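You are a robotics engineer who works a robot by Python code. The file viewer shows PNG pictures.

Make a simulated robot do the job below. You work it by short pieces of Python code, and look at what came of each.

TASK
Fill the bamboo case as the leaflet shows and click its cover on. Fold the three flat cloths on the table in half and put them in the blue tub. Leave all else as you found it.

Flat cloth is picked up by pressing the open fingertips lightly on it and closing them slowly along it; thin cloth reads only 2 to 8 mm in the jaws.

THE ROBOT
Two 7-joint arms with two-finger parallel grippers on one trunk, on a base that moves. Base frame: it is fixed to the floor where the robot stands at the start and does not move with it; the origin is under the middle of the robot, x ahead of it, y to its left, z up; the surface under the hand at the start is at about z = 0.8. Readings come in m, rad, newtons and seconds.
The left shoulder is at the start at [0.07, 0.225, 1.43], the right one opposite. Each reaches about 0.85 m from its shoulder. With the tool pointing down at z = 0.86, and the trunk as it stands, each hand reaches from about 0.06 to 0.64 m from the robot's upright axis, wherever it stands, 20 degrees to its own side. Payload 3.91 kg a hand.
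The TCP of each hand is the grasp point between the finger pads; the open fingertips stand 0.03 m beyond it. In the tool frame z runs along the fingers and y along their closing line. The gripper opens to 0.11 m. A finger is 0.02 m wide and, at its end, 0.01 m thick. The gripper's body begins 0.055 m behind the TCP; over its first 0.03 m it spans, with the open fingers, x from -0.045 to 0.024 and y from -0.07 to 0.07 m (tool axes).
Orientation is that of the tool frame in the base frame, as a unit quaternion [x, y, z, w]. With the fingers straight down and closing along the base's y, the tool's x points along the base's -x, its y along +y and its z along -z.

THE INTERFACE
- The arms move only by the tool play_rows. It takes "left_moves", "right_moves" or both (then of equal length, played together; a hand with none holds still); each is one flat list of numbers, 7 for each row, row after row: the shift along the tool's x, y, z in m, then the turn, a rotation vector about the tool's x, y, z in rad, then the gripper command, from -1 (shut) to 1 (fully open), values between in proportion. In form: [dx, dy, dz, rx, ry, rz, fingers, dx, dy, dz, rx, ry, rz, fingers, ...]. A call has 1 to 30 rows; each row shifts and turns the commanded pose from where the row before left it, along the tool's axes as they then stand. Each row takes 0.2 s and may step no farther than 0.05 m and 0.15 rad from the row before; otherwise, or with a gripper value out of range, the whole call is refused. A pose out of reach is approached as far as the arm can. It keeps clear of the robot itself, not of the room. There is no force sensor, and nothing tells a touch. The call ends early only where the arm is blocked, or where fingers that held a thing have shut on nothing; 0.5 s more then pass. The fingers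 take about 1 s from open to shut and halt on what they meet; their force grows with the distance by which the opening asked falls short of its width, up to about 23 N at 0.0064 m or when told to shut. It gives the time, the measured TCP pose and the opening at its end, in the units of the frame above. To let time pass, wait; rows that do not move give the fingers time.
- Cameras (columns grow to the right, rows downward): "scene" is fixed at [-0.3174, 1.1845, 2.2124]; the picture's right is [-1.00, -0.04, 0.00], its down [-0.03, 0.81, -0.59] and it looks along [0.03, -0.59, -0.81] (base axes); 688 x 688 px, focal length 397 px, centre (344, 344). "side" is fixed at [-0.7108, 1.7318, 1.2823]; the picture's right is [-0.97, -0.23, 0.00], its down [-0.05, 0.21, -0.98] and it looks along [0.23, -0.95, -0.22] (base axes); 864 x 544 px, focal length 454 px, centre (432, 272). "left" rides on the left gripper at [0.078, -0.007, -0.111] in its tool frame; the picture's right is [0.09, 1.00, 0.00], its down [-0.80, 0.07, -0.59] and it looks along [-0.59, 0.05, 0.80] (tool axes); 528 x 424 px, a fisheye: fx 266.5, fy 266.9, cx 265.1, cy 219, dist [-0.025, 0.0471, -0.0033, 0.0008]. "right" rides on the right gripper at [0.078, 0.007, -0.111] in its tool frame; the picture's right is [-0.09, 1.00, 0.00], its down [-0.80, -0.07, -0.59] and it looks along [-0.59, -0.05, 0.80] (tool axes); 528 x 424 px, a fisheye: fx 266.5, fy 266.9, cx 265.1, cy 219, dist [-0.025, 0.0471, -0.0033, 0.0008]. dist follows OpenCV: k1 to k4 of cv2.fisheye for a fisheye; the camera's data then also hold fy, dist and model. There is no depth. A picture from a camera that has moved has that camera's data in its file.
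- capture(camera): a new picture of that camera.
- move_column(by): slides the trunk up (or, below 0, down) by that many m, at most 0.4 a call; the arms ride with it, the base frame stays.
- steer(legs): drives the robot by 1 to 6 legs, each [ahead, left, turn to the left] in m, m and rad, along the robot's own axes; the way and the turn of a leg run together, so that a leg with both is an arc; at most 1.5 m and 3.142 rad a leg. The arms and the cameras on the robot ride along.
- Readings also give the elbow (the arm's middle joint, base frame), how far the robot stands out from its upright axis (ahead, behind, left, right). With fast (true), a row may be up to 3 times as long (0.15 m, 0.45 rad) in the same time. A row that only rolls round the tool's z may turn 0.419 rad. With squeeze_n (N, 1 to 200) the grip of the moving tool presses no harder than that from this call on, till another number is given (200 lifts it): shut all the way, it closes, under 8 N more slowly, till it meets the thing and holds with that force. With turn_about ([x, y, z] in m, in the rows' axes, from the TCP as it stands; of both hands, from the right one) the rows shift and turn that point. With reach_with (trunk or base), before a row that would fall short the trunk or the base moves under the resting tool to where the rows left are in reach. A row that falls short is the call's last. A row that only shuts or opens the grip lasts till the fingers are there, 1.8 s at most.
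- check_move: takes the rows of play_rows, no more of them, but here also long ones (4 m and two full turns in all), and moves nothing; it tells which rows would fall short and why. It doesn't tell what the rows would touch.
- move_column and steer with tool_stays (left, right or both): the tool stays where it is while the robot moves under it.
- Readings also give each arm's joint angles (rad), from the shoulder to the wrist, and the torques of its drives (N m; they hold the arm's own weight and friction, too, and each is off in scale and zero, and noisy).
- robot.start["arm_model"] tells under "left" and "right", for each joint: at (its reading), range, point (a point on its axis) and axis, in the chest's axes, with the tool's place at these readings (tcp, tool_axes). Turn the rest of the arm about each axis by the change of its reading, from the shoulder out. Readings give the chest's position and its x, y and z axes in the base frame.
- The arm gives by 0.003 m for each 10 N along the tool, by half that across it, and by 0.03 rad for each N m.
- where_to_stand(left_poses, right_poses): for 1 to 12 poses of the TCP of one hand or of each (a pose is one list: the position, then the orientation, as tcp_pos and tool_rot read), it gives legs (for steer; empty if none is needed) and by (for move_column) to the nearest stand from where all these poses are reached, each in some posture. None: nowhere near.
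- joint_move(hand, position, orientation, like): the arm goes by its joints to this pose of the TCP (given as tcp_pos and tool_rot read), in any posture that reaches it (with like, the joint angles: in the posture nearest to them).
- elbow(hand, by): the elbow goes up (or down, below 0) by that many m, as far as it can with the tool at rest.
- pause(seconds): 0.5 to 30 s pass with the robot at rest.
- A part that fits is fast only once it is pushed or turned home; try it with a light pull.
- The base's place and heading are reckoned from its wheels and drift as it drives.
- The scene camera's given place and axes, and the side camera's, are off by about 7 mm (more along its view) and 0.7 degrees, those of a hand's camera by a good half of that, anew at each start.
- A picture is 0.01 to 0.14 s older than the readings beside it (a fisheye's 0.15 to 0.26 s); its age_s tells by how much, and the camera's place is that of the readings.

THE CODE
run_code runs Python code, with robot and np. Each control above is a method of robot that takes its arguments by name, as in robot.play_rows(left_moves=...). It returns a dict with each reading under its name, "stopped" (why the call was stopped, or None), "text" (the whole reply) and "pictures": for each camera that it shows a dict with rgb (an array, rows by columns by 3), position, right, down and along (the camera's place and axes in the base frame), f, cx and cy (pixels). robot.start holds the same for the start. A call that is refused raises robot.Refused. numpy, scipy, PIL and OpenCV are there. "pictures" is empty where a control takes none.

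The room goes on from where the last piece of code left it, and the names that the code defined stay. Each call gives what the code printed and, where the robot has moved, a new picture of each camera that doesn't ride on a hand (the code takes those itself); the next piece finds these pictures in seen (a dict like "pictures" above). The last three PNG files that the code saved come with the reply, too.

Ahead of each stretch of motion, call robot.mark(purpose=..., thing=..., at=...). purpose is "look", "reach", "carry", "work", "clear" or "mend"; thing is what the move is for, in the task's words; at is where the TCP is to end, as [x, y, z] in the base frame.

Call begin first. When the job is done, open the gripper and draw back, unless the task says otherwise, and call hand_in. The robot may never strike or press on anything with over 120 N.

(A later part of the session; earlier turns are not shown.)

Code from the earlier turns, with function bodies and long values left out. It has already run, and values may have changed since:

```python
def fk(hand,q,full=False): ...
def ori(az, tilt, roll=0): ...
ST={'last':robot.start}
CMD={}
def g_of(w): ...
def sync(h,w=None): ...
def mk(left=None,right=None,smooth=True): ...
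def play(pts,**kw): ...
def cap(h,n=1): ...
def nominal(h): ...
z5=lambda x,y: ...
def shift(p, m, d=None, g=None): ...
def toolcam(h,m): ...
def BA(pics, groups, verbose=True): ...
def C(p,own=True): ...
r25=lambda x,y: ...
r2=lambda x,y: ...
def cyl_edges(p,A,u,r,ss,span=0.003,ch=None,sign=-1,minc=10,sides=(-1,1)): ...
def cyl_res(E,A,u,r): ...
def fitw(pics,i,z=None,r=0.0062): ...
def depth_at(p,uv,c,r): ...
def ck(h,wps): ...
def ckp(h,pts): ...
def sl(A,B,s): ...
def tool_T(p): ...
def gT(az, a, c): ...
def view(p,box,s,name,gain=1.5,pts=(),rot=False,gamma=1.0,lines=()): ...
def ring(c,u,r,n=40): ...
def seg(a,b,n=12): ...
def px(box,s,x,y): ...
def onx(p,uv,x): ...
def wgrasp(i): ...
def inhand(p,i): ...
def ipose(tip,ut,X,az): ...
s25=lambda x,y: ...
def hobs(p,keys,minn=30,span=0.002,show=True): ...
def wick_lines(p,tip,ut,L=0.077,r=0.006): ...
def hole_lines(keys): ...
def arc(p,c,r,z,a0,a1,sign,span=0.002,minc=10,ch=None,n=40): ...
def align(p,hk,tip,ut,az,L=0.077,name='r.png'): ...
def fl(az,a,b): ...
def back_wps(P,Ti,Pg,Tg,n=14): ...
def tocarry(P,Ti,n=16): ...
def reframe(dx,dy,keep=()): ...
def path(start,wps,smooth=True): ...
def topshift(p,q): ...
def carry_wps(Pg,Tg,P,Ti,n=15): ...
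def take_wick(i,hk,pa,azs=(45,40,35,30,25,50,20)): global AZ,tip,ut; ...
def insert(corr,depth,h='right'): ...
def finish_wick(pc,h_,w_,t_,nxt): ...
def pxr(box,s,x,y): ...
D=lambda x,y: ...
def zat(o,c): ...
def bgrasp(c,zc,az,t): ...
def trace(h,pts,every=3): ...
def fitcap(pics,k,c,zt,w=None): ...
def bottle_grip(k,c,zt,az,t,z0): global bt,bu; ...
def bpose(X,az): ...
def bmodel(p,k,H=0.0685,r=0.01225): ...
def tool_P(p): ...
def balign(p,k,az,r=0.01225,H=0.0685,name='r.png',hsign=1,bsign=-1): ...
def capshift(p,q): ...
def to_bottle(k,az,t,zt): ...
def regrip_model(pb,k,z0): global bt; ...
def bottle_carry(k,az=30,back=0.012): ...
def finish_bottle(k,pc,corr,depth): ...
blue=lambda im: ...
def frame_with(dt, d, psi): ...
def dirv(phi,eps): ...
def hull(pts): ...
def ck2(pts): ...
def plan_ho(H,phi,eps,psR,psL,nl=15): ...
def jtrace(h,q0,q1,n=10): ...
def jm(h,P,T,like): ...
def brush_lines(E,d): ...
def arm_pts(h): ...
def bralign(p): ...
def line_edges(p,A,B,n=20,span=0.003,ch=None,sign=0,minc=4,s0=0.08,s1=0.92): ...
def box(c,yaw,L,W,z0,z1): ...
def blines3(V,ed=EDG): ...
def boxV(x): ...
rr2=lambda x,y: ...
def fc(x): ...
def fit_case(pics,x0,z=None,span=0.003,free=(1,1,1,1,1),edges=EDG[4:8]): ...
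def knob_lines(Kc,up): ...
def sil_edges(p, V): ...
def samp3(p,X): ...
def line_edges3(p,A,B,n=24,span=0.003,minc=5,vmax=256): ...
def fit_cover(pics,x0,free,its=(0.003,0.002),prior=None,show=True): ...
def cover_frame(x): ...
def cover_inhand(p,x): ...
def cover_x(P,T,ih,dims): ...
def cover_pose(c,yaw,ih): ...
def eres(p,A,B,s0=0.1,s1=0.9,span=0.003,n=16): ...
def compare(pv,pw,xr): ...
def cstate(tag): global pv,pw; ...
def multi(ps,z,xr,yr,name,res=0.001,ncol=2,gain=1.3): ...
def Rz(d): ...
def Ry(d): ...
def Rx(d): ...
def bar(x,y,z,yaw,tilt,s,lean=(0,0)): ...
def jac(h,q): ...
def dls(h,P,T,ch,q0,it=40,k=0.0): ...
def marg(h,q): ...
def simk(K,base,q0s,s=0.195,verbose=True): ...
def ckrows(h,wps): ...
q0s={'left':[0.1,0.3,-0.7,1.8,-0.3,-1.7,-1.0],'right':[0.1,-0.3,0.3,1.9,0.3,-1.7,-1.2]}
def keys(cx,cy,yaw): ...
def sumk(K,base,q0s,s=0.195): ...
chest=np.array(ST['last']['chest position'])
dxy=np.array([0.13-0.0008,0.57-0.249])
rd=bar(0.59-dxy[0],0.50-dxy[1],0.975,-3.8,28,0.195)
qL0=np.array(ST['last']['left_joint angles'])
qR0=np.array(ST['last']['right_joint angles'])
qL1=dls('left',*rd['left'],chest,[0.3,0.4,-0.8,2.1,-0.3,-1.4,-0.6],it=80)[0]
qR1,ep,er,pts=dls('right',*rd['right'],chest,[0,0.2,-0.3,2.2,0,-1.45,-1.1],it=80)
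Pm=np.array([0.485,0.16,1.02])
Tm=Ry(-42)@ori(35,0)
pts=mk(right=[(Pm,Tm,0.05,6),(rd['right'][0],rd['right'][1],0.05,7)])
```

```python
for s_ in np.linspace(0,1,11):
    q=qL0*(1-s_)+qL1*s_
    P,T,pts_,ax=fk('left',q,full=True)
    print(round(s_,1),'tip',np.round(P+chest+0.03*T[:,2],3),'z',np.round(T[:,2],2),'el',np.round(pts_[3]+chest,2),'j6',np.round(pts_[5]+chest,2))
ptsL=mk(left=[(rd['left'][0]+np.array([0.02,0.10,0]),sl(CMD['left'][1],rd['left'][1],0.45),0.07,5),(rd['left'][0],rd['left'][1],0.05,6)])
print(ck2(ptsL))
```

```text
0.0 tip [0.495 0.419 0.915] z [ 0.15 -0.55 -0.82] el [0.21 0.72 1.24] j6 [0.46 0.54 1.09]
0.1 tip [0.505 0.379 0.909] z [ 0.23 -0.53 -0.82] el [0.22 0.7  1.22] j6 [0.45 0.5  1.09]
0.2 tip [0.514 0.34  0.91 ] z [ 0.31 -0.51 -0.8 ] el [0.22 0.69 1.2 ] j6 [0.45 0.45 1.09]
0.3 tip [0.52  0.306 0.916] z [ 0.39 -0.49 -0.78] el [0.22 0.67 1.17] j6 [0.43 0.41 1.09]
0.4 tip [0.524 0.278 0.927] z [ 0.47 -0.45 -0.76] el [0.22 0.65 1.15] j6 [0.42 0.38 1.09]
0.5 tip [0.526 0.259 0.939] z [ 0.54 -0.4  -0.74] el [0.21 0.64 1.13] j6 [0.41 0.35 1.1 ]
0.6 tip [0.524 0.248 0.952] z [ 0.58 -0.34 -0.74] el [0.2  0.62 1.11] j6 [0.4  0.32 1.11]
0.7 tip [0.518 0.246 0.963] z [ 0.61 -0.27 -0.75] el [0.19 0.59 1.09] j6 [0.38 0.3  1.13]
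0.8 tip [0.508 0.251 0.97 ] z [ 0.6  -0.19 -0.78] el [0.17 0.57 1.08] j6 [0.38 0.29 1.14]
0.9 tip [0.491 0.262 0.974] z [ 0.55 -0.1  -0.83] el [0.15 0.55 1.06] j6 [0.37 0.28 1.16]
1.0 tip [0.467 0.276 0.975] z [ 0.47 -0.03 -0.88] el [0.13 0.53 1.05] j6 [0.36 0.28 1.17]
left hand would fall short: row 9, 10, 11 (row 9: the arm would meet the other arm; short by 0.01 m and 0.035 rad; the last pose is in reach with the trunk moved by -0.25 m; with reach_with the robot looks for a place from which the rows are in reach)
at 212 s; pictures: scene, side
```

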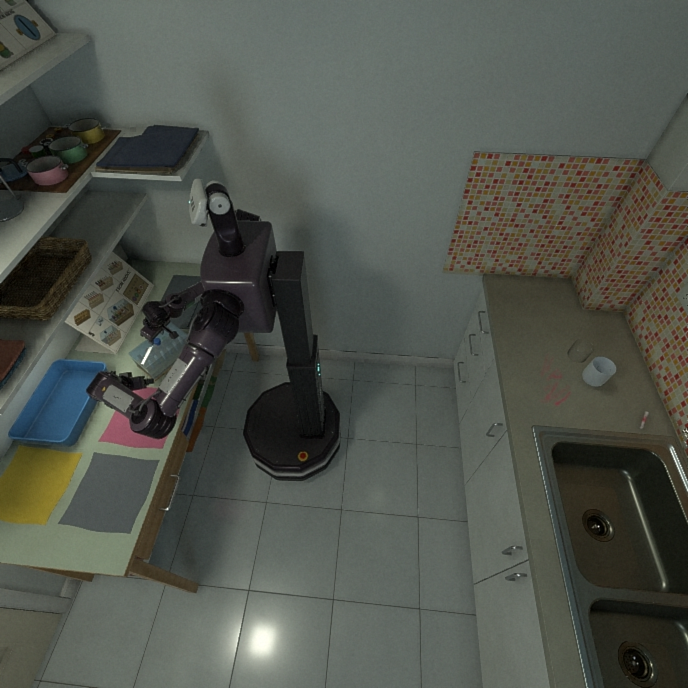

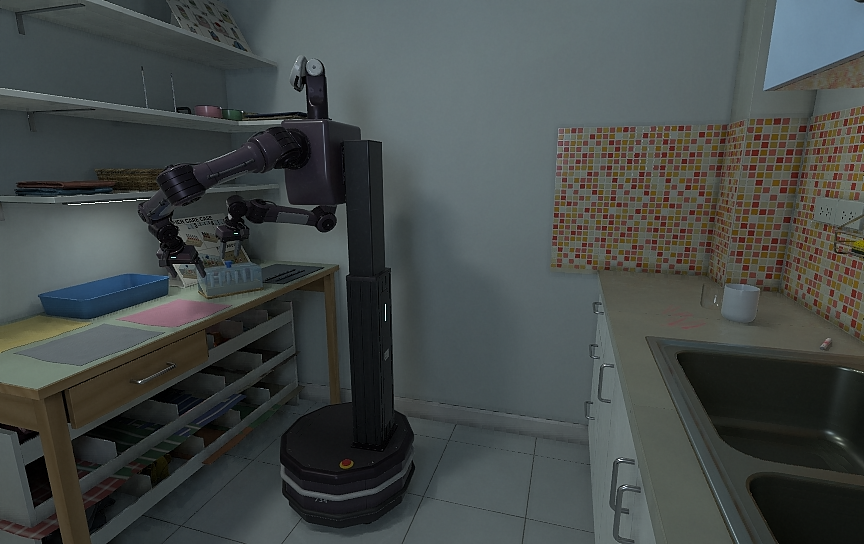

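```python
P0,T0=CMD['left'][0],CMD['left'][1]
q=qL0.copy()
for i in range(14):
    p,t,pts_,J=jac('left',q)
    n=np.linalg.svd(J)[2][-1]
    dz=(fk('left',q+1e-3*n,full=True)[2][3][2]-pts_[3][2])
    q=q-np.sign(dz)*0.18*n
    q,ep,er,pp=dls('left',P0,T0,chest,q,it=3)
    print(np.round(q,2),np.round(pp[3],2),np.round(pp[4],2),round(ep,4))
```

```text
[ 0.82  1.   -1.17  1.61 -0.93  0.08  0.68] [0.21 0.72 1.23] [0.45 0.58 1.15] 0.0
[ 0.73  0.97 -1.04  1.6  -0.99  0.04  0.64] [0.2  0.71 1.21] [0.45 0.58 1.15] 0.0
[ 0.65  0.94 -0.91  1.58 -1.05  0.    0.6 ] [0.2  0.71 1.2 ] [0.45 0.59 1.15] 0.0
[ 0.57  0.89 -0.78  1.57 -1.12 -0.05  0.56] [0.19 0.7  1.18] [0.45 0.59 1.15] 0.0
[ 0.5   0.84 -0.66  1.56 -1.18 -0.1   0.52] [0.19 0.69 1.17] [0.45 0.59 1.15] 0.0
[ 0.45  0.8  -0.56  1.54 -1.24 -0.16  0.48] [0.18 0.68 1.15] [0.45 0.6  1.15] 0.0
[ 0.41  0.75 -0.47  1.53 -1.29 -0.21  0.45] [0.18 0.67 1.14] [0.45 0.6  1.14] 0.0
[ 0.39  0.7  -0.4   1.52 -1.34 -0.25  0.43] [0.18 0.66 1.13] [0.45 0.6  1.14] 0.0
[ 0.37  0.67 -0.34  1.51 -1.37 -0.29  0.41] [0.17 0.65 1.12] [0.46 0.6  1.14] 0.0001
[ 0.35  0.63 -0.29  1.5  -1.41 -0.33  0.39] [0.17 0.65 1.12] [0.46 0.6  1.14] 0.0001
[ 0.34  0.6  -0.25  1.49 -1.43 -0.36  0.38] [0.17 0.64 1.11] [0.46 0.61 1.13] 0.0001
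[ 0.33  0.58 -0.23  1.49 -1.45 -0.38  0.37] [0.17 0.64 1.11] [0.46 0.61 1.13] 0.0014
[ 0.33  0.57 -0.21  1.48 -1.45 -0.4   0.36] [0.17 0.63 1.11] [0.46 0.61 1.13] 0.0044
[ 0.33  0.56 -0.2   1.48 -1.45 -0.41  0.36] [0.17 0.63 1.11] [0.46 0.61 1.13] 0.0063
at 212 s; pictures: none, as the robot has not moved
```

```python
PLm=CMD['left'][0]+np.array([-0.025,-0.03,0.07])
pts=mk(left=[(PLm,CMD['left'][1],0.05,13)],right=[(Pm,Tm,0.05,6),(rd['right'][0],rd['right'][1],0.05,7)])
t=ck2(pts); print(t)
if 'every' in t:
    robot.mark(purpose='reach',thing='pink cloth',at=[0.49,0.40,0.83])
    r=play(pts); print(r['text'])
    chest=np.array(r['chest position']); qL0=np.array(r['left_joint angles'])
    qL1=dls('left',*rd['left'],chest,[0.18,0.26,-0.75,2.01,-0.1,-1.59,-0.78],it=80)[0]
    for s_ in np.linspace(0,1,11):
        q=qL0*(1-s_)+qL1*s_
        P,T,pts_,ax=fk('left',q,full=True)
        print(round(s_,1),'tip',np.round(P+chest+0.03*T[:,2],3),'z',np.round(T[:,2],2),'el',np.round(pts_[3]+chest,2),'j6',np.round(pts_[5]+chest,2))
```

```text
every row is in reach
t 215.6 stopped None chest [0.004  0.2506 1.3408] base [0.0008, 0.2489, 0.009]
  left [0.4646 0.4107 1.0048] err mm [-0.4  0.7 -0.2] rot err deg [-0.15  0.31 -0.19] w 0.05 
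    q [ 0.969  1.086 -1.216  1.874 -0.974  0.058  0.911] el [0.2, 0.732, 1.258] tau [14.12, 3.95, 8.55, 2.69, 1.11, 0.32, 0.14]
  right [0.44   0.0821 1.0013] err mm [-0.3 -0.5 -0.2] rot err deg [-0.06 -0.01  0.02] w 0.0508 
    q [-0.115  0.045  0.002  2.175 -1.096 -1.567 -0.386] el [0.057, 0.011, 1.041] tau [6.56, -0.37, -0.27, 9.56, 0.64, 0.33, -0.06]
clock: 215.6
left_tcp_pos: [0.4646, 0.4107, 1.0048]
left_tool_rot: [0.581, 0.756, -0.186, 0.237]
left_width: 0.05
left_joint angles: [0.969, 1.086, -1.216, 1.874, -0.974, 0.058, 0.911]
left_joint torques: [14.12, 3.95, 8.55, 2.69, 1.11, 0.32, 0.14]
left_elbow: [0.2, 0.732, 1.258]
right_tcp_pos: [0.44, 0.0821, 1.0013]
right_tool_rot: [-0.663, 0.708, -0.177, 0.165]
right_width: 0.0508
right_joint angles: [-0.115, 0.045, 0.002, 2.175, -1.096, -1.567, -0.386]
right_joint torques: [6.56, -0.37, -0.27, 9.56, 0.64, 0.33, -0.06]
right_elbow: [0.057, 0.011, 1.041]
left joints allow a turn about the tool's z of: [4.014, -2.094]
right joints allow a turn about the tool's z of: [4.887, -2.793]
trunk travel left (down, up): [-0.836, 0.104]
robot x, y, heading: [0.0008, 0.2489, 0.009]
stands out: [0.52, 0.26, 0.56, 0.28]
chest position: [0.004, 0.2506, 1.3408]
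chest axes: [[1.0, 0.007, -0.0029], [-0.007, 1.0, -0.0009], [0.0029, 0.001, 1.0]]
0.0 tip [0.467 0.389 0.984] z [ 0.14 -0.56 -0.82] el [0.2  0.73 1.26] j6 [0.44 0.51 1.16]
0.1 tip [0.487 0.352 0.979] z [ 0.25 -0.55 -0.79] el [0.21 0.72 1.24] j6 [0.43 0.47 1.15]
0.2 tip [0.504 0.317 0.98 ] z [ 0.36 -0.55 -0.76] el [0.22 0.7  1.21] j6 [0.43 0.44 1.15]
0.3 tip [0.518 0.288 0.985] z [ 0.46 -0.53 -0.71] el [0.22 0.68 1.19] j6 [0.42 0.4  1.14]
0.4 tip [0.528 0.265 0.992] z [ 0.55 -0.49 -0.68] el [0.22 0.67 1.17] j6 [0.41 0.37 1.14]
0.5 tip [0.534 0.252 0.999] z [ 0.62 -0.44 -0.65] el [0.21 0.65 1.14] j6 [0.4  0.35 1.14]
0.6 tip [0.535 0.246 1.004] z [ 0.67 -0.36 -0.65] el [0.2  0.63 1.12] j6 [0.39 0.33 1.15]
0.7 tip [0.53  0.248 1.003] z [ 0.68 -0.27 -0.68] el [0.19 0.61 1.1 ] j6 [0.38 0.31 1.15]
0.8 tip [0.518 0.256 0.998] z [ 0.66 -0.18 -0.73] el [0.17 0.58 1.08] j6 [0.37 0.3  1.16]
0.9 tip [0.498 0.266 0.988] z [ 0.59 -0.09 -0.8 ] el [0.16 0.56 1.07] j6 [0.37 0.29 1.16]
1.0 tip [0.467 0.276 0.975] z [ 0.47 -0.03 -0.88] el [0.14 0.54 1.06] j6 [0.36 0.28 1.17]
at 216 s; pictures: scene, side
```

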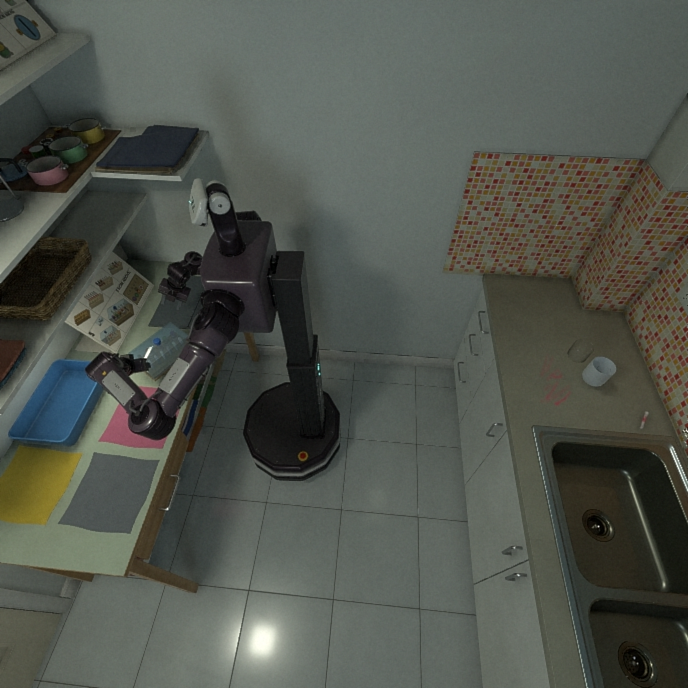

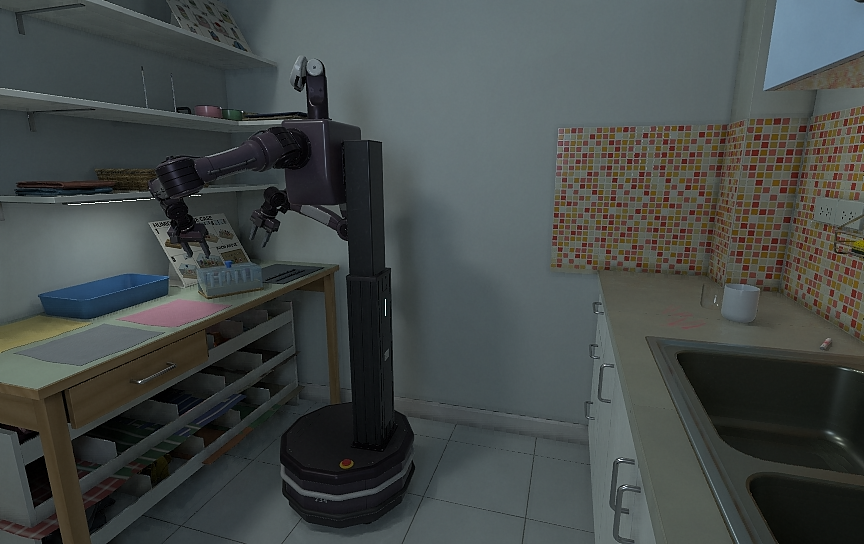

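```python
robot.mark(purpose='reach',thing='pink cloth',at=[0.50,0.60,0.83])
r=jm('left',rd['left'][0],rd['left'][1],list(map(float,qL1)))
r=ST['last']; print(r['text'])
print(np.round(arm_pts('right'),3)); print(np.round(arm_pts('left'),3))
print(CMD['left'][0],CMD['left'][2])
```

```text
t 219.1 stopped None chest [0.0036 0.2491 1.3405] base [0.0008, 0.2489, 0.009]
  left [0.453  0.2769 1.0015] err mm [-0.2 -0.3  0. ] rot err deg [ 0.19 -0.08  0.01] w 0.05 
    q [ 0.183  0.26  -0.742  2.016 -0.101 -1.593 -0.757] el [0.136, 0.539, 1.055] tau [9.56, -2.02, 2.82, 8.23, 0.52, 0.49, 0.04]
clock: 219.1
left_tcp_pos: [0.453, 0.2769, 1.0015]
left_tool_rot: [0.709, 0.663, 0.167, 0.176]
left_width: 0.05
left_joint angles: [0.183, 0.26, -0.742, 2.016, -0.101, -1.593, -0.757]
left_joint torques: [9.56, -2.02, 2.82, 8.23, 0.52, 0.49, 0.04]
left_elbow: [0.136, 0.539, 1.055]
right_tcp_pos: [0.44, 0.0806, 1.0012]
right_tool_rot: [-0.663, 0.708, -0.177, 0.165]
right_width: 0.0508
right_joint angles: [-0.115, 0.04, 0.005, 2.175, -1.098, -1.569, -0.389]
right_joint torques: [6.29, -0.22, -0.03, 9.37, 0.55, 0.33, -0.08]
right_elbow: [0.057, 0.012, 1.041]
trunk travel left (down, up): [-0.836, 0.104]
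robot x, y, heading: [0.0008, 0.2489, 0.009]
stands out: [0.5, 0.26, 0.36, 0.28]
chest position: [0.0036, 0.2491, 1.3405]
chest axes: [[1.0, 0.007, -0.0026], [-0.007, 1.0, 0.0002], [0.0026, -0.0002, 1.0]]
[[0.07  0.092 1.34 ]
 [0.071 0.022 1.34 ]
 [0.06  0.019 1.251]
 [0.056 0.011 1.04 ]
 [0.317 0.017 1.157]
 [0.347 0.085 1.17 ]
 [0.373 0.083 1.122]]
[[0.068 0.402 1.341]
 [0.068 0.472 1.341]
 [0.083 0.496 1.256]
 [0.135 0.537 1.055]
 [0.319 0.338 1.145]
 [0.36  0.281 1.171]
 [0.386 0.279 1.122]]
[0.4532 0.2772 1.0015] 0.05
at 219 s; pictures: scene, side
```

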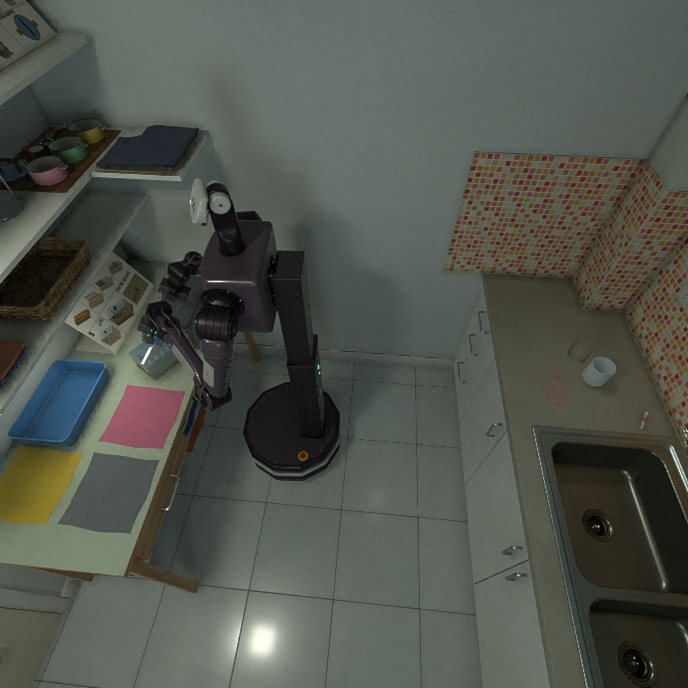

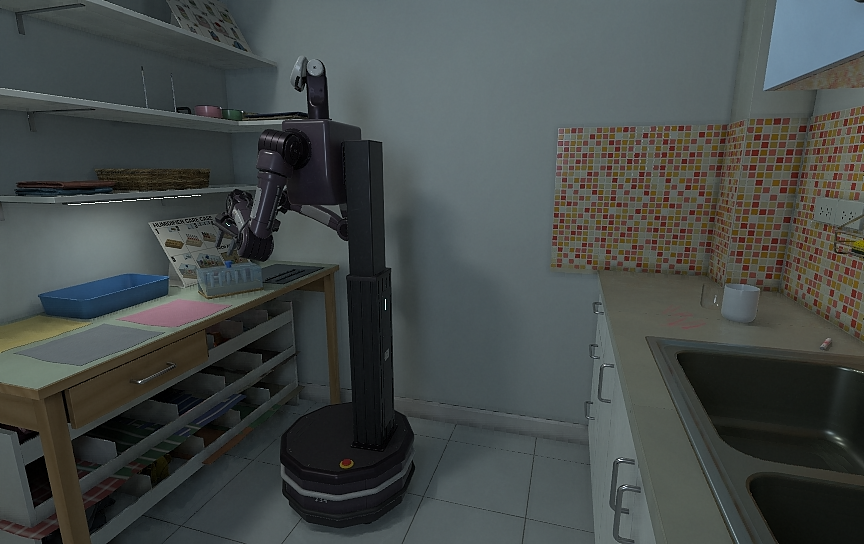

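```python
from scipy.interpolate import PchipInterpolator
def flow(K,ns,off=(0,0),dl=(0,0,0),dr=(0,0,0)):
    """K: list of (x,y,z,yaw,tilt,s,w) incl. the start; ns rows per segment"""
    K=np.array(K,float); t=np.r_[0,np.cumsum(ns)]
    f=PchipInterpolator(t,K,axis=0)
    W={'left':[],'right':[]}
    for i in range(1,int(t[-1])+1):
        k=f(i); b=bar(k[0]-off[0],k[1]-off[1],*k[2:6])
        W['left'].append((b['left'][0]+np.array(dl),b['left'][1],float(k[6]),1))
        W['right'].append((b['right'][0]+np.array(dr),b['right'][1],float(k[6]),1))
    return mk(left=W['left'],right=W['right'],smooth=False)
def K7(K,s=0.195,w=0.05): return [tuple(k)+(s,w) for k in K]
st=(0.59,0.50,0.975,-3.8,28)
for n,c in (('pink',(0.496,0.50,-3.8)),('gray',(0.51,0.79,-3))):
    K=[st]+keys(*c)
    ns=[5 if n=='pink' else 7,1,2,2,3 if n=='pink' else 5,2 if n=='pink' else 3,2,2,1,2,2]
    p_=flow(K7(K),ns,off=dxy); print(n,len(p_['left']))
    p_={h:p_[h][:30] for h in p_}
    print(ck2(p_))
qq={'left':ST['last']['left_joint angles'],'right':ST['last']['right_joint angles']}
simk([st]+keys(0.496,0.50,-3.8),(0.13,0.57,1.34),qq)
```

```text
pink 27
every row is in reach
gray 35
right hand would fall short: row 9, 10 (row 9: the arm would meet the robot's body; short by 0.031 m and 0.035 rad; another posture of the arm reaches the last pose; with reach_with the robot looks for a place from which the rows are in reach)
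l [ 0.59  0.5   0.98 -3.8  28.  ] err 0.000 0.00 m 0.42 j6 q [ 0.17  0.25 -0.72  2.01 -0.1  -1.59 -0.77] el [0.27 0.86 1.05] j5 [0.45 0.66 1.14] j6 [0.49 0.6  1.17]
l [ 0.5   0.5   0.83 -3.8   0.  ] err 0.000 0.00 m 0.35 j6 q [-0.06  0.02 -0.54  1.71 -0.13 -1.65 -0.96] el [0.2  0.79 1.04] j5 [0.44 0.64 1.04] j6 [0.5  0.6  1.05]
l [ 0.5  0.5  0.8 -3.8  0. ] err 0.000 0.00 m 0.43 j2 q [-0.05  0.03 -0.55  1.63 -0.13 -1.57 -0.96] el [0.2  0.79 1.04] j5 [0.44 0.64 1.02] j6 [0.5  0.6  1.02]
l [ 0.5   0.5   0.86 -3.8   0.  ] err 0.000 0.00 m 0.27 j6 q [-0.06  0.01 -0.54  1.79 -0.13 -1.74 -0.97] el [0.2  0.79 1.04] j5 [0.44 0.64 1.07] j6 [0.5  0.6  1.08]
l [ 0.54  0.5   0.92 -3.8  15.  ] err 0.000 0.00 m 0.33 j6 q [ 0.03  0.13 -0.64  1.95 -0.13 -1.68 -0.85] el [0.23 0.82 1.04] j5 [0.44 0.65 1.11] j6 [0.49 0.6  1.14]
l [ 0.63  0.48  0.98 -2.   35.  ] err 0.000 0.00 m 0.52 j6 q [ 0.36  0.32 -0.91  1.9  -0.06 -1.49 -0.59] el [0.31 0.87 1.07] j5 [0.47 0.64 1.14] j6 [0.51 0.58 1.16]
l [ 0.72  0.47  0.98 -2.   50.  ] err 0.000 0.00 m 0.77 j6 q [ 0.69  0.38 -1.23  1.68  0.1  -1.24 -0.44] el [0.39 0.89 1.13] j5 [0.52 0.63 1.12] j6 [0.55 0.57 1.13]
l [ 0.81  0.47  0.96 -2.   52.  ] err 0.000 0.00 m 0.63 j2 q [ 0.77  0.23 -1.17  1.28  0.06 -0.99 -0.45] el [0.41 0.84 1.13] j5 [0.59 0.63 1.09] j6 [0.64 0.57 1.09]
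l [ 0.86  0.47  0.92 -2.   48.  ] err 0.000 0.00 m 0.44 j2 q [ 0.85  0.04 -1.08  0.86 -0.06 -0.8  -0.47] el [0.43 0.79 1.15] j5 [0.65 0.62 1.08] j6 [0.71 0.57 1.07]
l [ 0.83  0.47  0.89 -2.   42.  ] err 0.000 0.00 m 0.46 j2 q [ 0.78  0.06 -1.04  0.92 -0.14 -0.87 -0.45] el [0.42 0.8  1.14] j5 [0.64 0.62 1.07] j6 [0.69 0.57 1.05]
l [ 0.8   0.47  0.86 -2.   30.  ] err 0.000 0.00 m 0.41 j2 q [ 0.75  0.   -0.88  0.87 -0.34 -0.97 -0.45] el [0.41 0.78 1.13] j5 [0.65 0.62 1.07] j6 [0.69 0.57 1.05]
l [ 0.77  0.47  0.82 -2.   18.  ] err 0.000 0.00 m 0.29 j2 q [ 0.8  -0.11 -0.73  0.62 -0.47 -1.   -0.5 ] el [0.42 0.75 1.15] j5 [0.67 0.62 1.06] j6 [0.71 0.57 1.03]
r [ 0.59  0.5   0.98 -3.8  28.  ] err 0.000 0.00 m 0.36 j4 q [-0.1   0.04 -0.01  2.16 -1.1  -1.57 -0.38] el [0.19 0.33 1.04] j5 [0.45 0.34 1.16] j6 [0.48 0.41 1.17]
r [ 0.5   0.5   0.83 -3.8   0.  ] err 0.000 0.00 m 0.27 j2 q [-0.2  -0.13  0.11  1.84 -1.06 -1.69 -0.58] el [0.16 0.38 1.04] j5 [0.44 0.34 1.04] j6 [0.49 0.4  1.05]
r [ 0.5  0.5  0.8 -3.8  0. ] err 0.000 0.00 m 0.41 j2 q [-0.18  0.    0.02  1.75 -1.03 -1.56 -0.49] el [0.16 0.34 1.04] j5 [0.45 0.34 1.02] j6 [0.49 0.4  1.02]
r [ 0.5   0.5   0.86 -3.8   0.  ] err 0.000 0.00 m 0.21 j2 q [-0.23 -0.19  0.11  1.95 -0.9  -1.78 -0.77] el [0.15 0.4  1.05] j5 [0.44 0.35 1.06] j6 [0.49 0.4  1.08]
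r [ 0.54  0.5   0.92 -3.8  15.  ] err 0.000 0.00 m 0.32 j2 q [-0.23 -0.08  0.03  2.13 -0.84 -1.67 -0.73] el [0.15 0.37 1.04] j5 [0.43 0.35 1.12] j6 [0.48 0.4  1.14]
r [ 0.63  0.48  0.98 -2.   35.  ] err 0.000 0.00 m 0.40 j4 q [-0.07  0.35 -0.14  2.11 -0.74 -1.33 -0.48] el [0.2  0.24 1.06] j5 [0.46 0.32 1.15] j6 [0.5  0.38 1.16]
r [ 0.72  0.47  0.98 -2.   50.  ] err 0.000 0.00 m 0.58 j4 q [ 0.23  0.75 -0.6   1.93 -0.17 -1.01 -0.49] el [0.27 0.15 1.12] j5 [0.5  0.32 1.13] j6 [0.55 0.37 1.13]
r [ 0.81  0.47  0.96 -2.   52.  ] err 0.000 0.00 m 0.97 j4 q [ 0.44  0.58 -0.71  1.55 -0.1  -0.85 -0.59] el [0.32 0.19 1.11] j5 [0.57 0.33 1.1 ] j6 [0.63 0.37 1.09]
r [ 0.86  0.47  0.92 -2.   48.  ] err 0.000 0.00 m 0.82 j2 q [ 0.6   0.42 -0.71  1.19 -0.19 -0.75 -0.63] el [0.37 0.23 1.12] j5 [0.64 0.34 1.08] j6 [0.7  0.37 1.07]
r [ 0.83  0.47  0.89 -2.   42.  ] err 0.000 0.00 m 0.84 j2 q [ 0.54  0.43 -0.67  1.24 -0.28 -0.81 -0.59] el [0.36 0.23 1.11] j5 [0.62 0.33 1.07] j6 [0.68 0.37 1.05]
r [ 0.8   0.47  0.86 -2.   30.  ] err 0.000 0.00 m 0.77 j2 q [ 0.53  0.37 -0.54  1.19 -0.53 -0.94 -0.54] el [0.36 0.25 1.1 ] j5 [0.63 0.32 1.07] j6 [0.68 0.37 1.05]
r [ 0.77  0.47  0.82 -2.   18.  ] err 0.000 0.00 m 0.68 j2 q [ 0.58  0.28 -0.44  0.99 -0.71 -1.02 -0.53] el [0.38 0.27 1.11] j5 [0.65 0.32 1.06] j6 [0.7  0.37 1.03]
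at 219 s; pictures: scene, side
```

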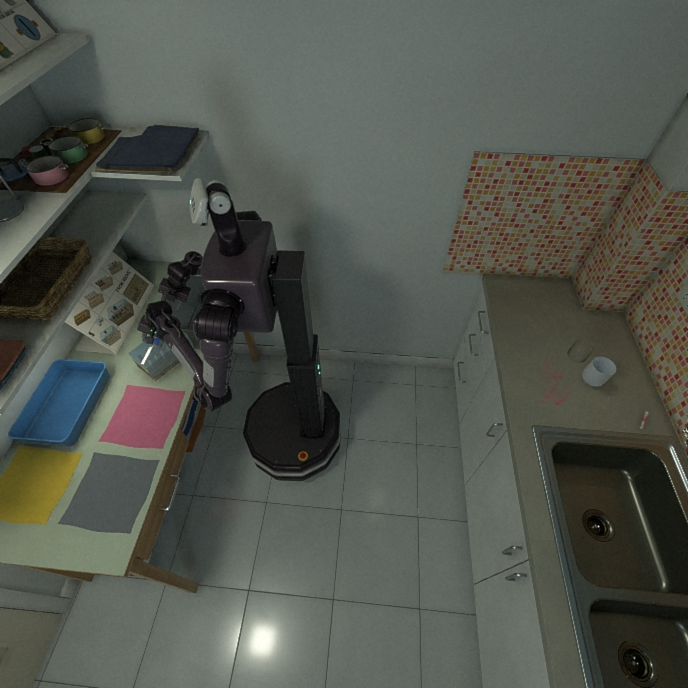

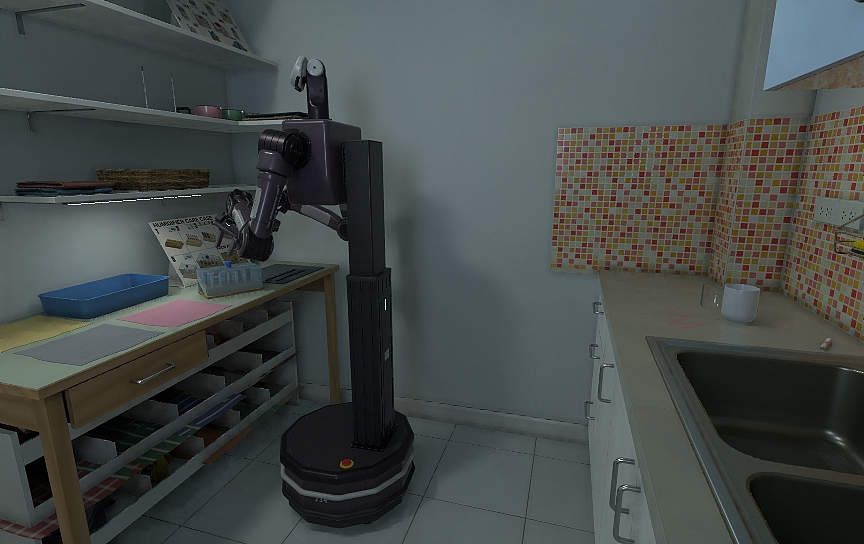

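```python
robot.mark(purpose='reach',thing='pink cloth',at=[0.575,0.50,1.0])
r=robot.steer(legs=[[0.132,0.32,0.0]]); ST['last']=r; print(r['text'])
sync('left'); sync('right')
p1L=cap('left',4); p1L['grp']=0; p1R=cap('right',4); p1R['grp']=0
view(p1L,(0,0,528,424),2,'a.png',gain=1.3,rot=True)
view(p1R,(0,0,528,424),2,'b.png',gain=1.3,rot=True)
multi([p1L,p1R],0.801,(0.32,0.96),(0.26,0.96),'c.png',res=0.0009)
```

```text
clock: 221.9
left_tcp_pos: [0.5813, 0.6039, 1.0017]
left_tool_rot: [0.707, 0.664, 0.166, 0.176]
left_width: 0.05
left_joint angles: [0.178, 0.257, -0.737, 2.018, -0.101, -1.595, -0.763]
left_joint torques: [9.78, -1.96, 2.22, 8.66, 0.58, 0.36, 0.12]
left_elbow: [0.262, 0.864, 1.054]
right_tcp_pos: [0.5692, 0.4073, 1.0013]
right_tool_rot: [-0.664, 0.707, -0.176, 0.166]
right_width: 0.0508
right_joint angles: [-0.115, 0.04, 0.003, 2.175, -1.098, -1.569, -0.389]
right_joint torques: [5.68, -0.51, -0.13, 9.67, 0.52, 0.35, -0.07]
right_elbow: [0.187, 0.338, 1.041]
trunk travel left (down, up): [-0.836, 0.104]
robot x, y, heading: [0.1272, 0.5744, 0.008]
stands out: [0.5, 0.26, 0.36, 0.28]
chest position: [0.1322, 0.5742, 1.3405]
chest axes: [[0.9999, 0.0106, -0.0026], [-0.0106, 0.9999, 0.0], [0.0026, 0.0, 1.0]]
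at 222 s; pictures: scene, side, a.png, b.png, c.png
```

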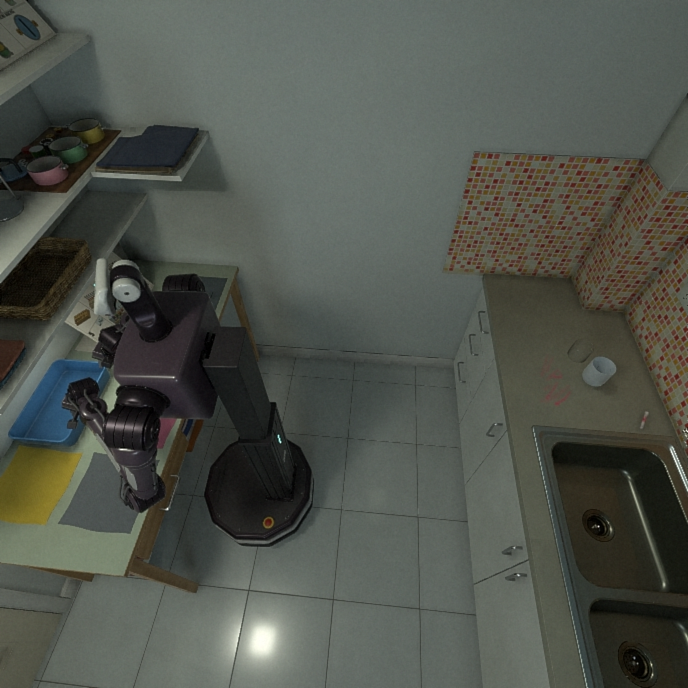

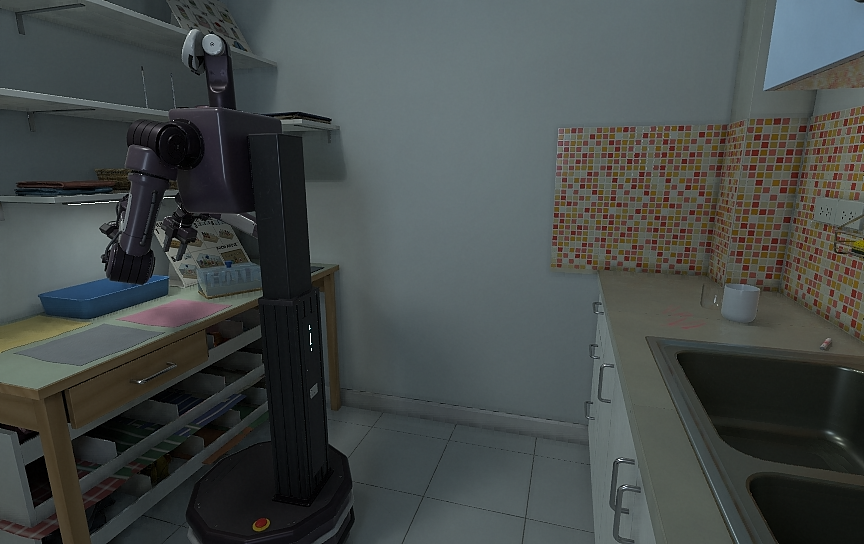

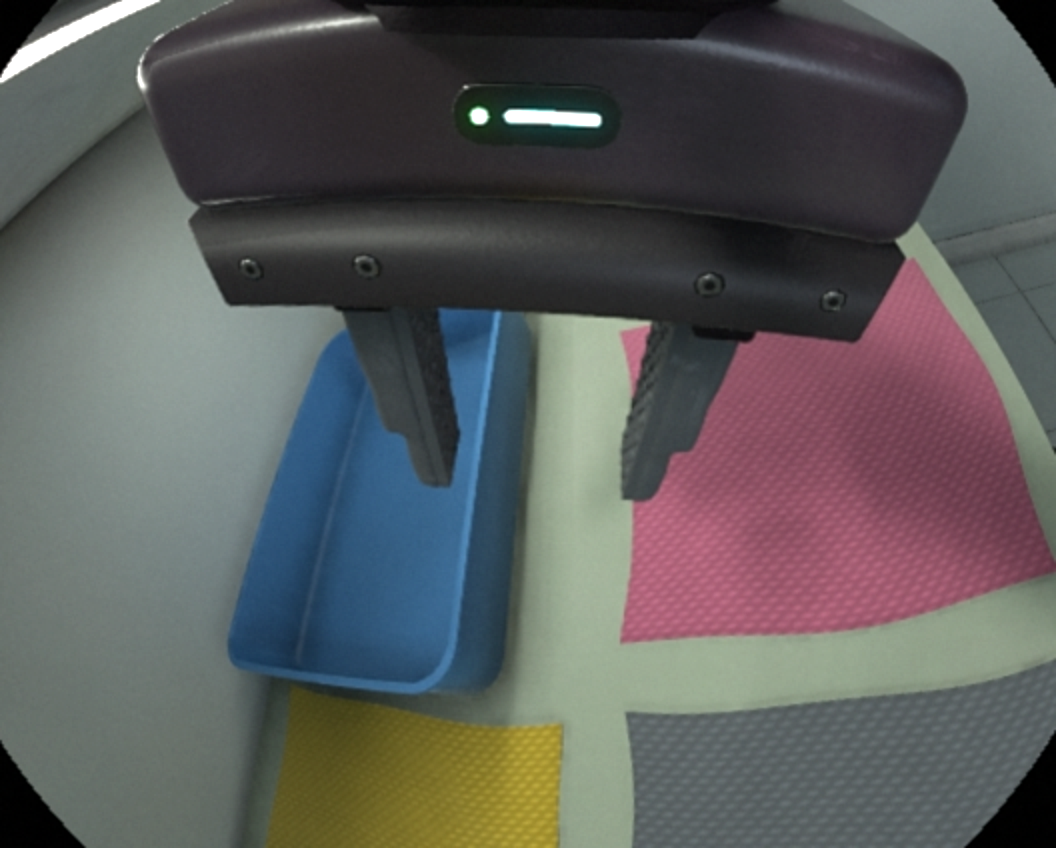

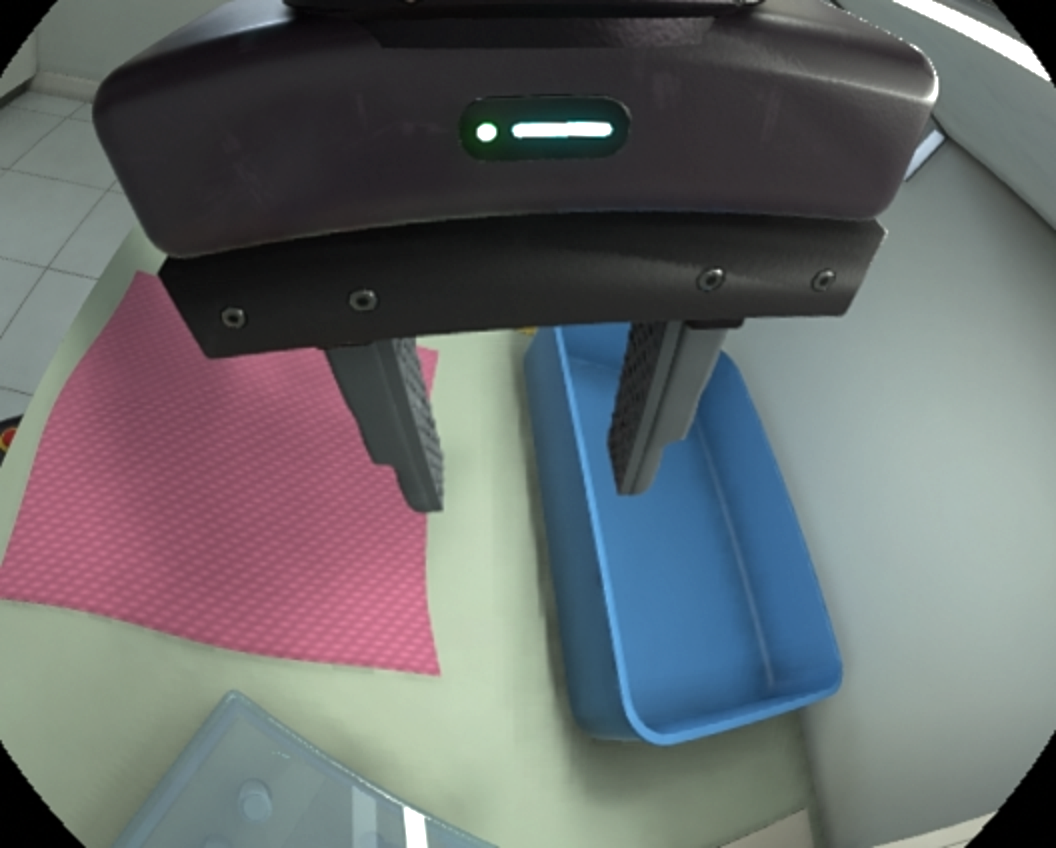

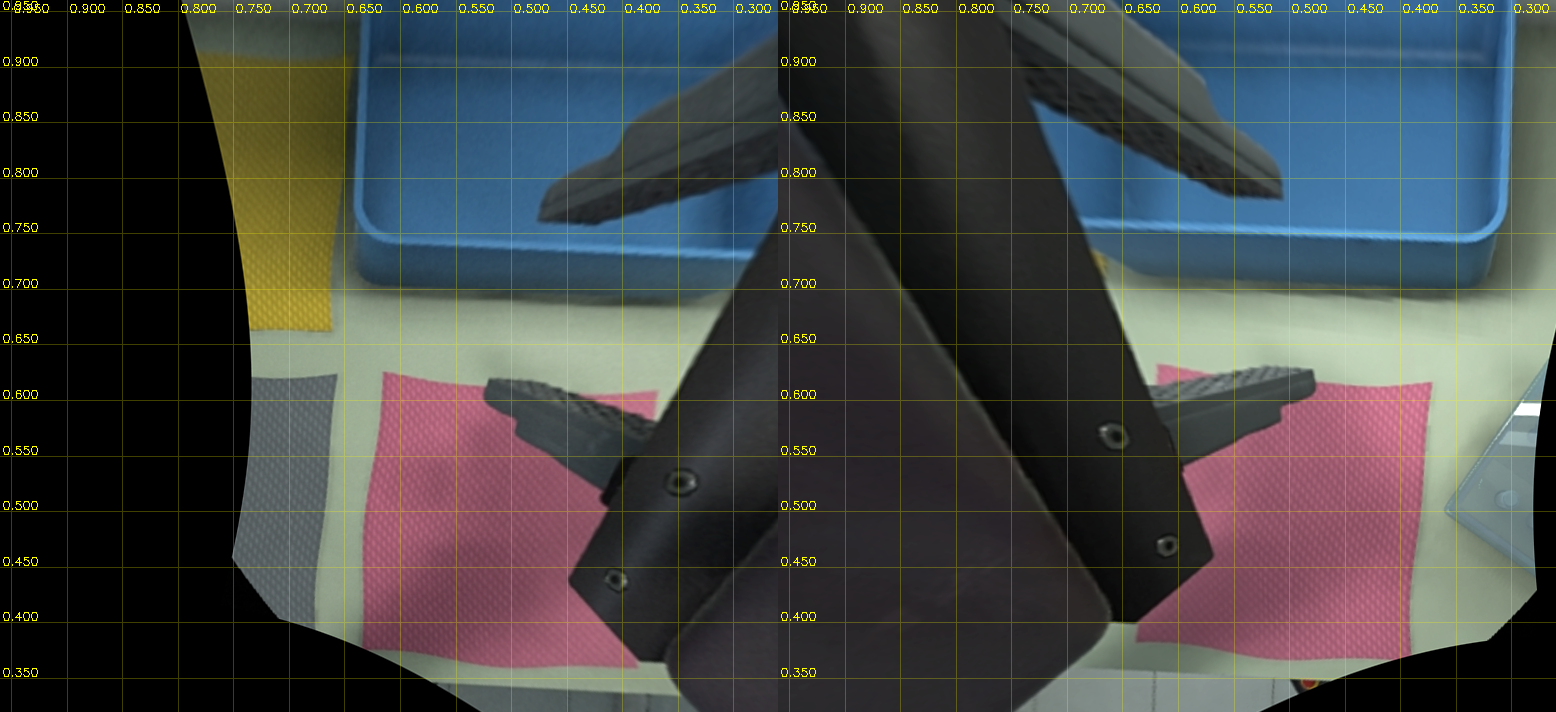

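```python
def curbar():
    tl=CMD['left'][0]+0.03*CMD['left'][1][:,2]; tr=CMD['right'][0]+0.03*CMD['right'][1][:,2]
    c=(tl+tr)/2; d=tl-tr; yaw=np.degrees(np.arctan2(-d[0],d[1]))
    z=CMD['left'][1][:,2]; tilt=np.degrees(np.arctan2((Rz(-yaw)@z)[0],-z[2]))
    return (c[0],c[1],c[2],yaw,tilt,np.linalg.norm(d[:2]),CMD['left'][2])
print(np.round(curbar(),4))
pts=flow([curbar(),(0.52,0.5065,0.885,-4.2,8,0.2,0.05),(0.495,0.5065,0.825,-4.2,0,0.2,0.05)],[5,4])
t=ck2(pts); print(t)
if 'every' in t:
    robot.mark(purpose='reach',thing='pink cloth',at=[0.495,0.5065,0.855])
    r=play(pts)
    p2L=cap('left',4); p2L['grp']=0; p2R=cap('right',4); p2R['grp']=0
    view(p2L,(0,0,528,424),2,'a.png',gain=1.3,rot=True)
    view(p2R,(0,0,528,424),2,'b.png',gain=1.3,rot=True)
    multi([p2L,p2R],0.801,(0.33,0.66),(0.32,0.69),'c.png',res=0.0005)
```

```text
[ 0.5893  0.5047  0.975  -3.5219 28.0117  0.197   0.05  ]
every row is in reach
t 224.3 stopped None chest [0.1318 0.5739 1.3409] base [0.1272, 0.5744, 0.008]
  left [0.5024 0.6058 0.8551] err mm [ 0.1 -0.4  0.1] rot err deg [-0.23  0.25  0.07] w 0.05 
    q [-0.065  0.021 -0.534  1.707 -0.145 -1.641 -0.974] el [0.194, 0.796, 1.04] tau [7.42, -3.78, -0.63, 9.52, 0.23, 0.04, 0.15]
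  right [0.4882 0.4067 0.855 ] err mm [ 0.5 -0.1  0. ] rot err deg [-0.08 -0.08 -0.26] w 0.0508 
    q [-0.223 -0.089  0.082  1.852 -0.986 -1.655 -0.6  ] el [0.154, 0.375, 1.045] tau [4.93, -0.98, -1.17, 10.35, -0.08, -0.02, -0.12]
at 224 s; pictures: scene, side, a.png, b.png, c.png
```

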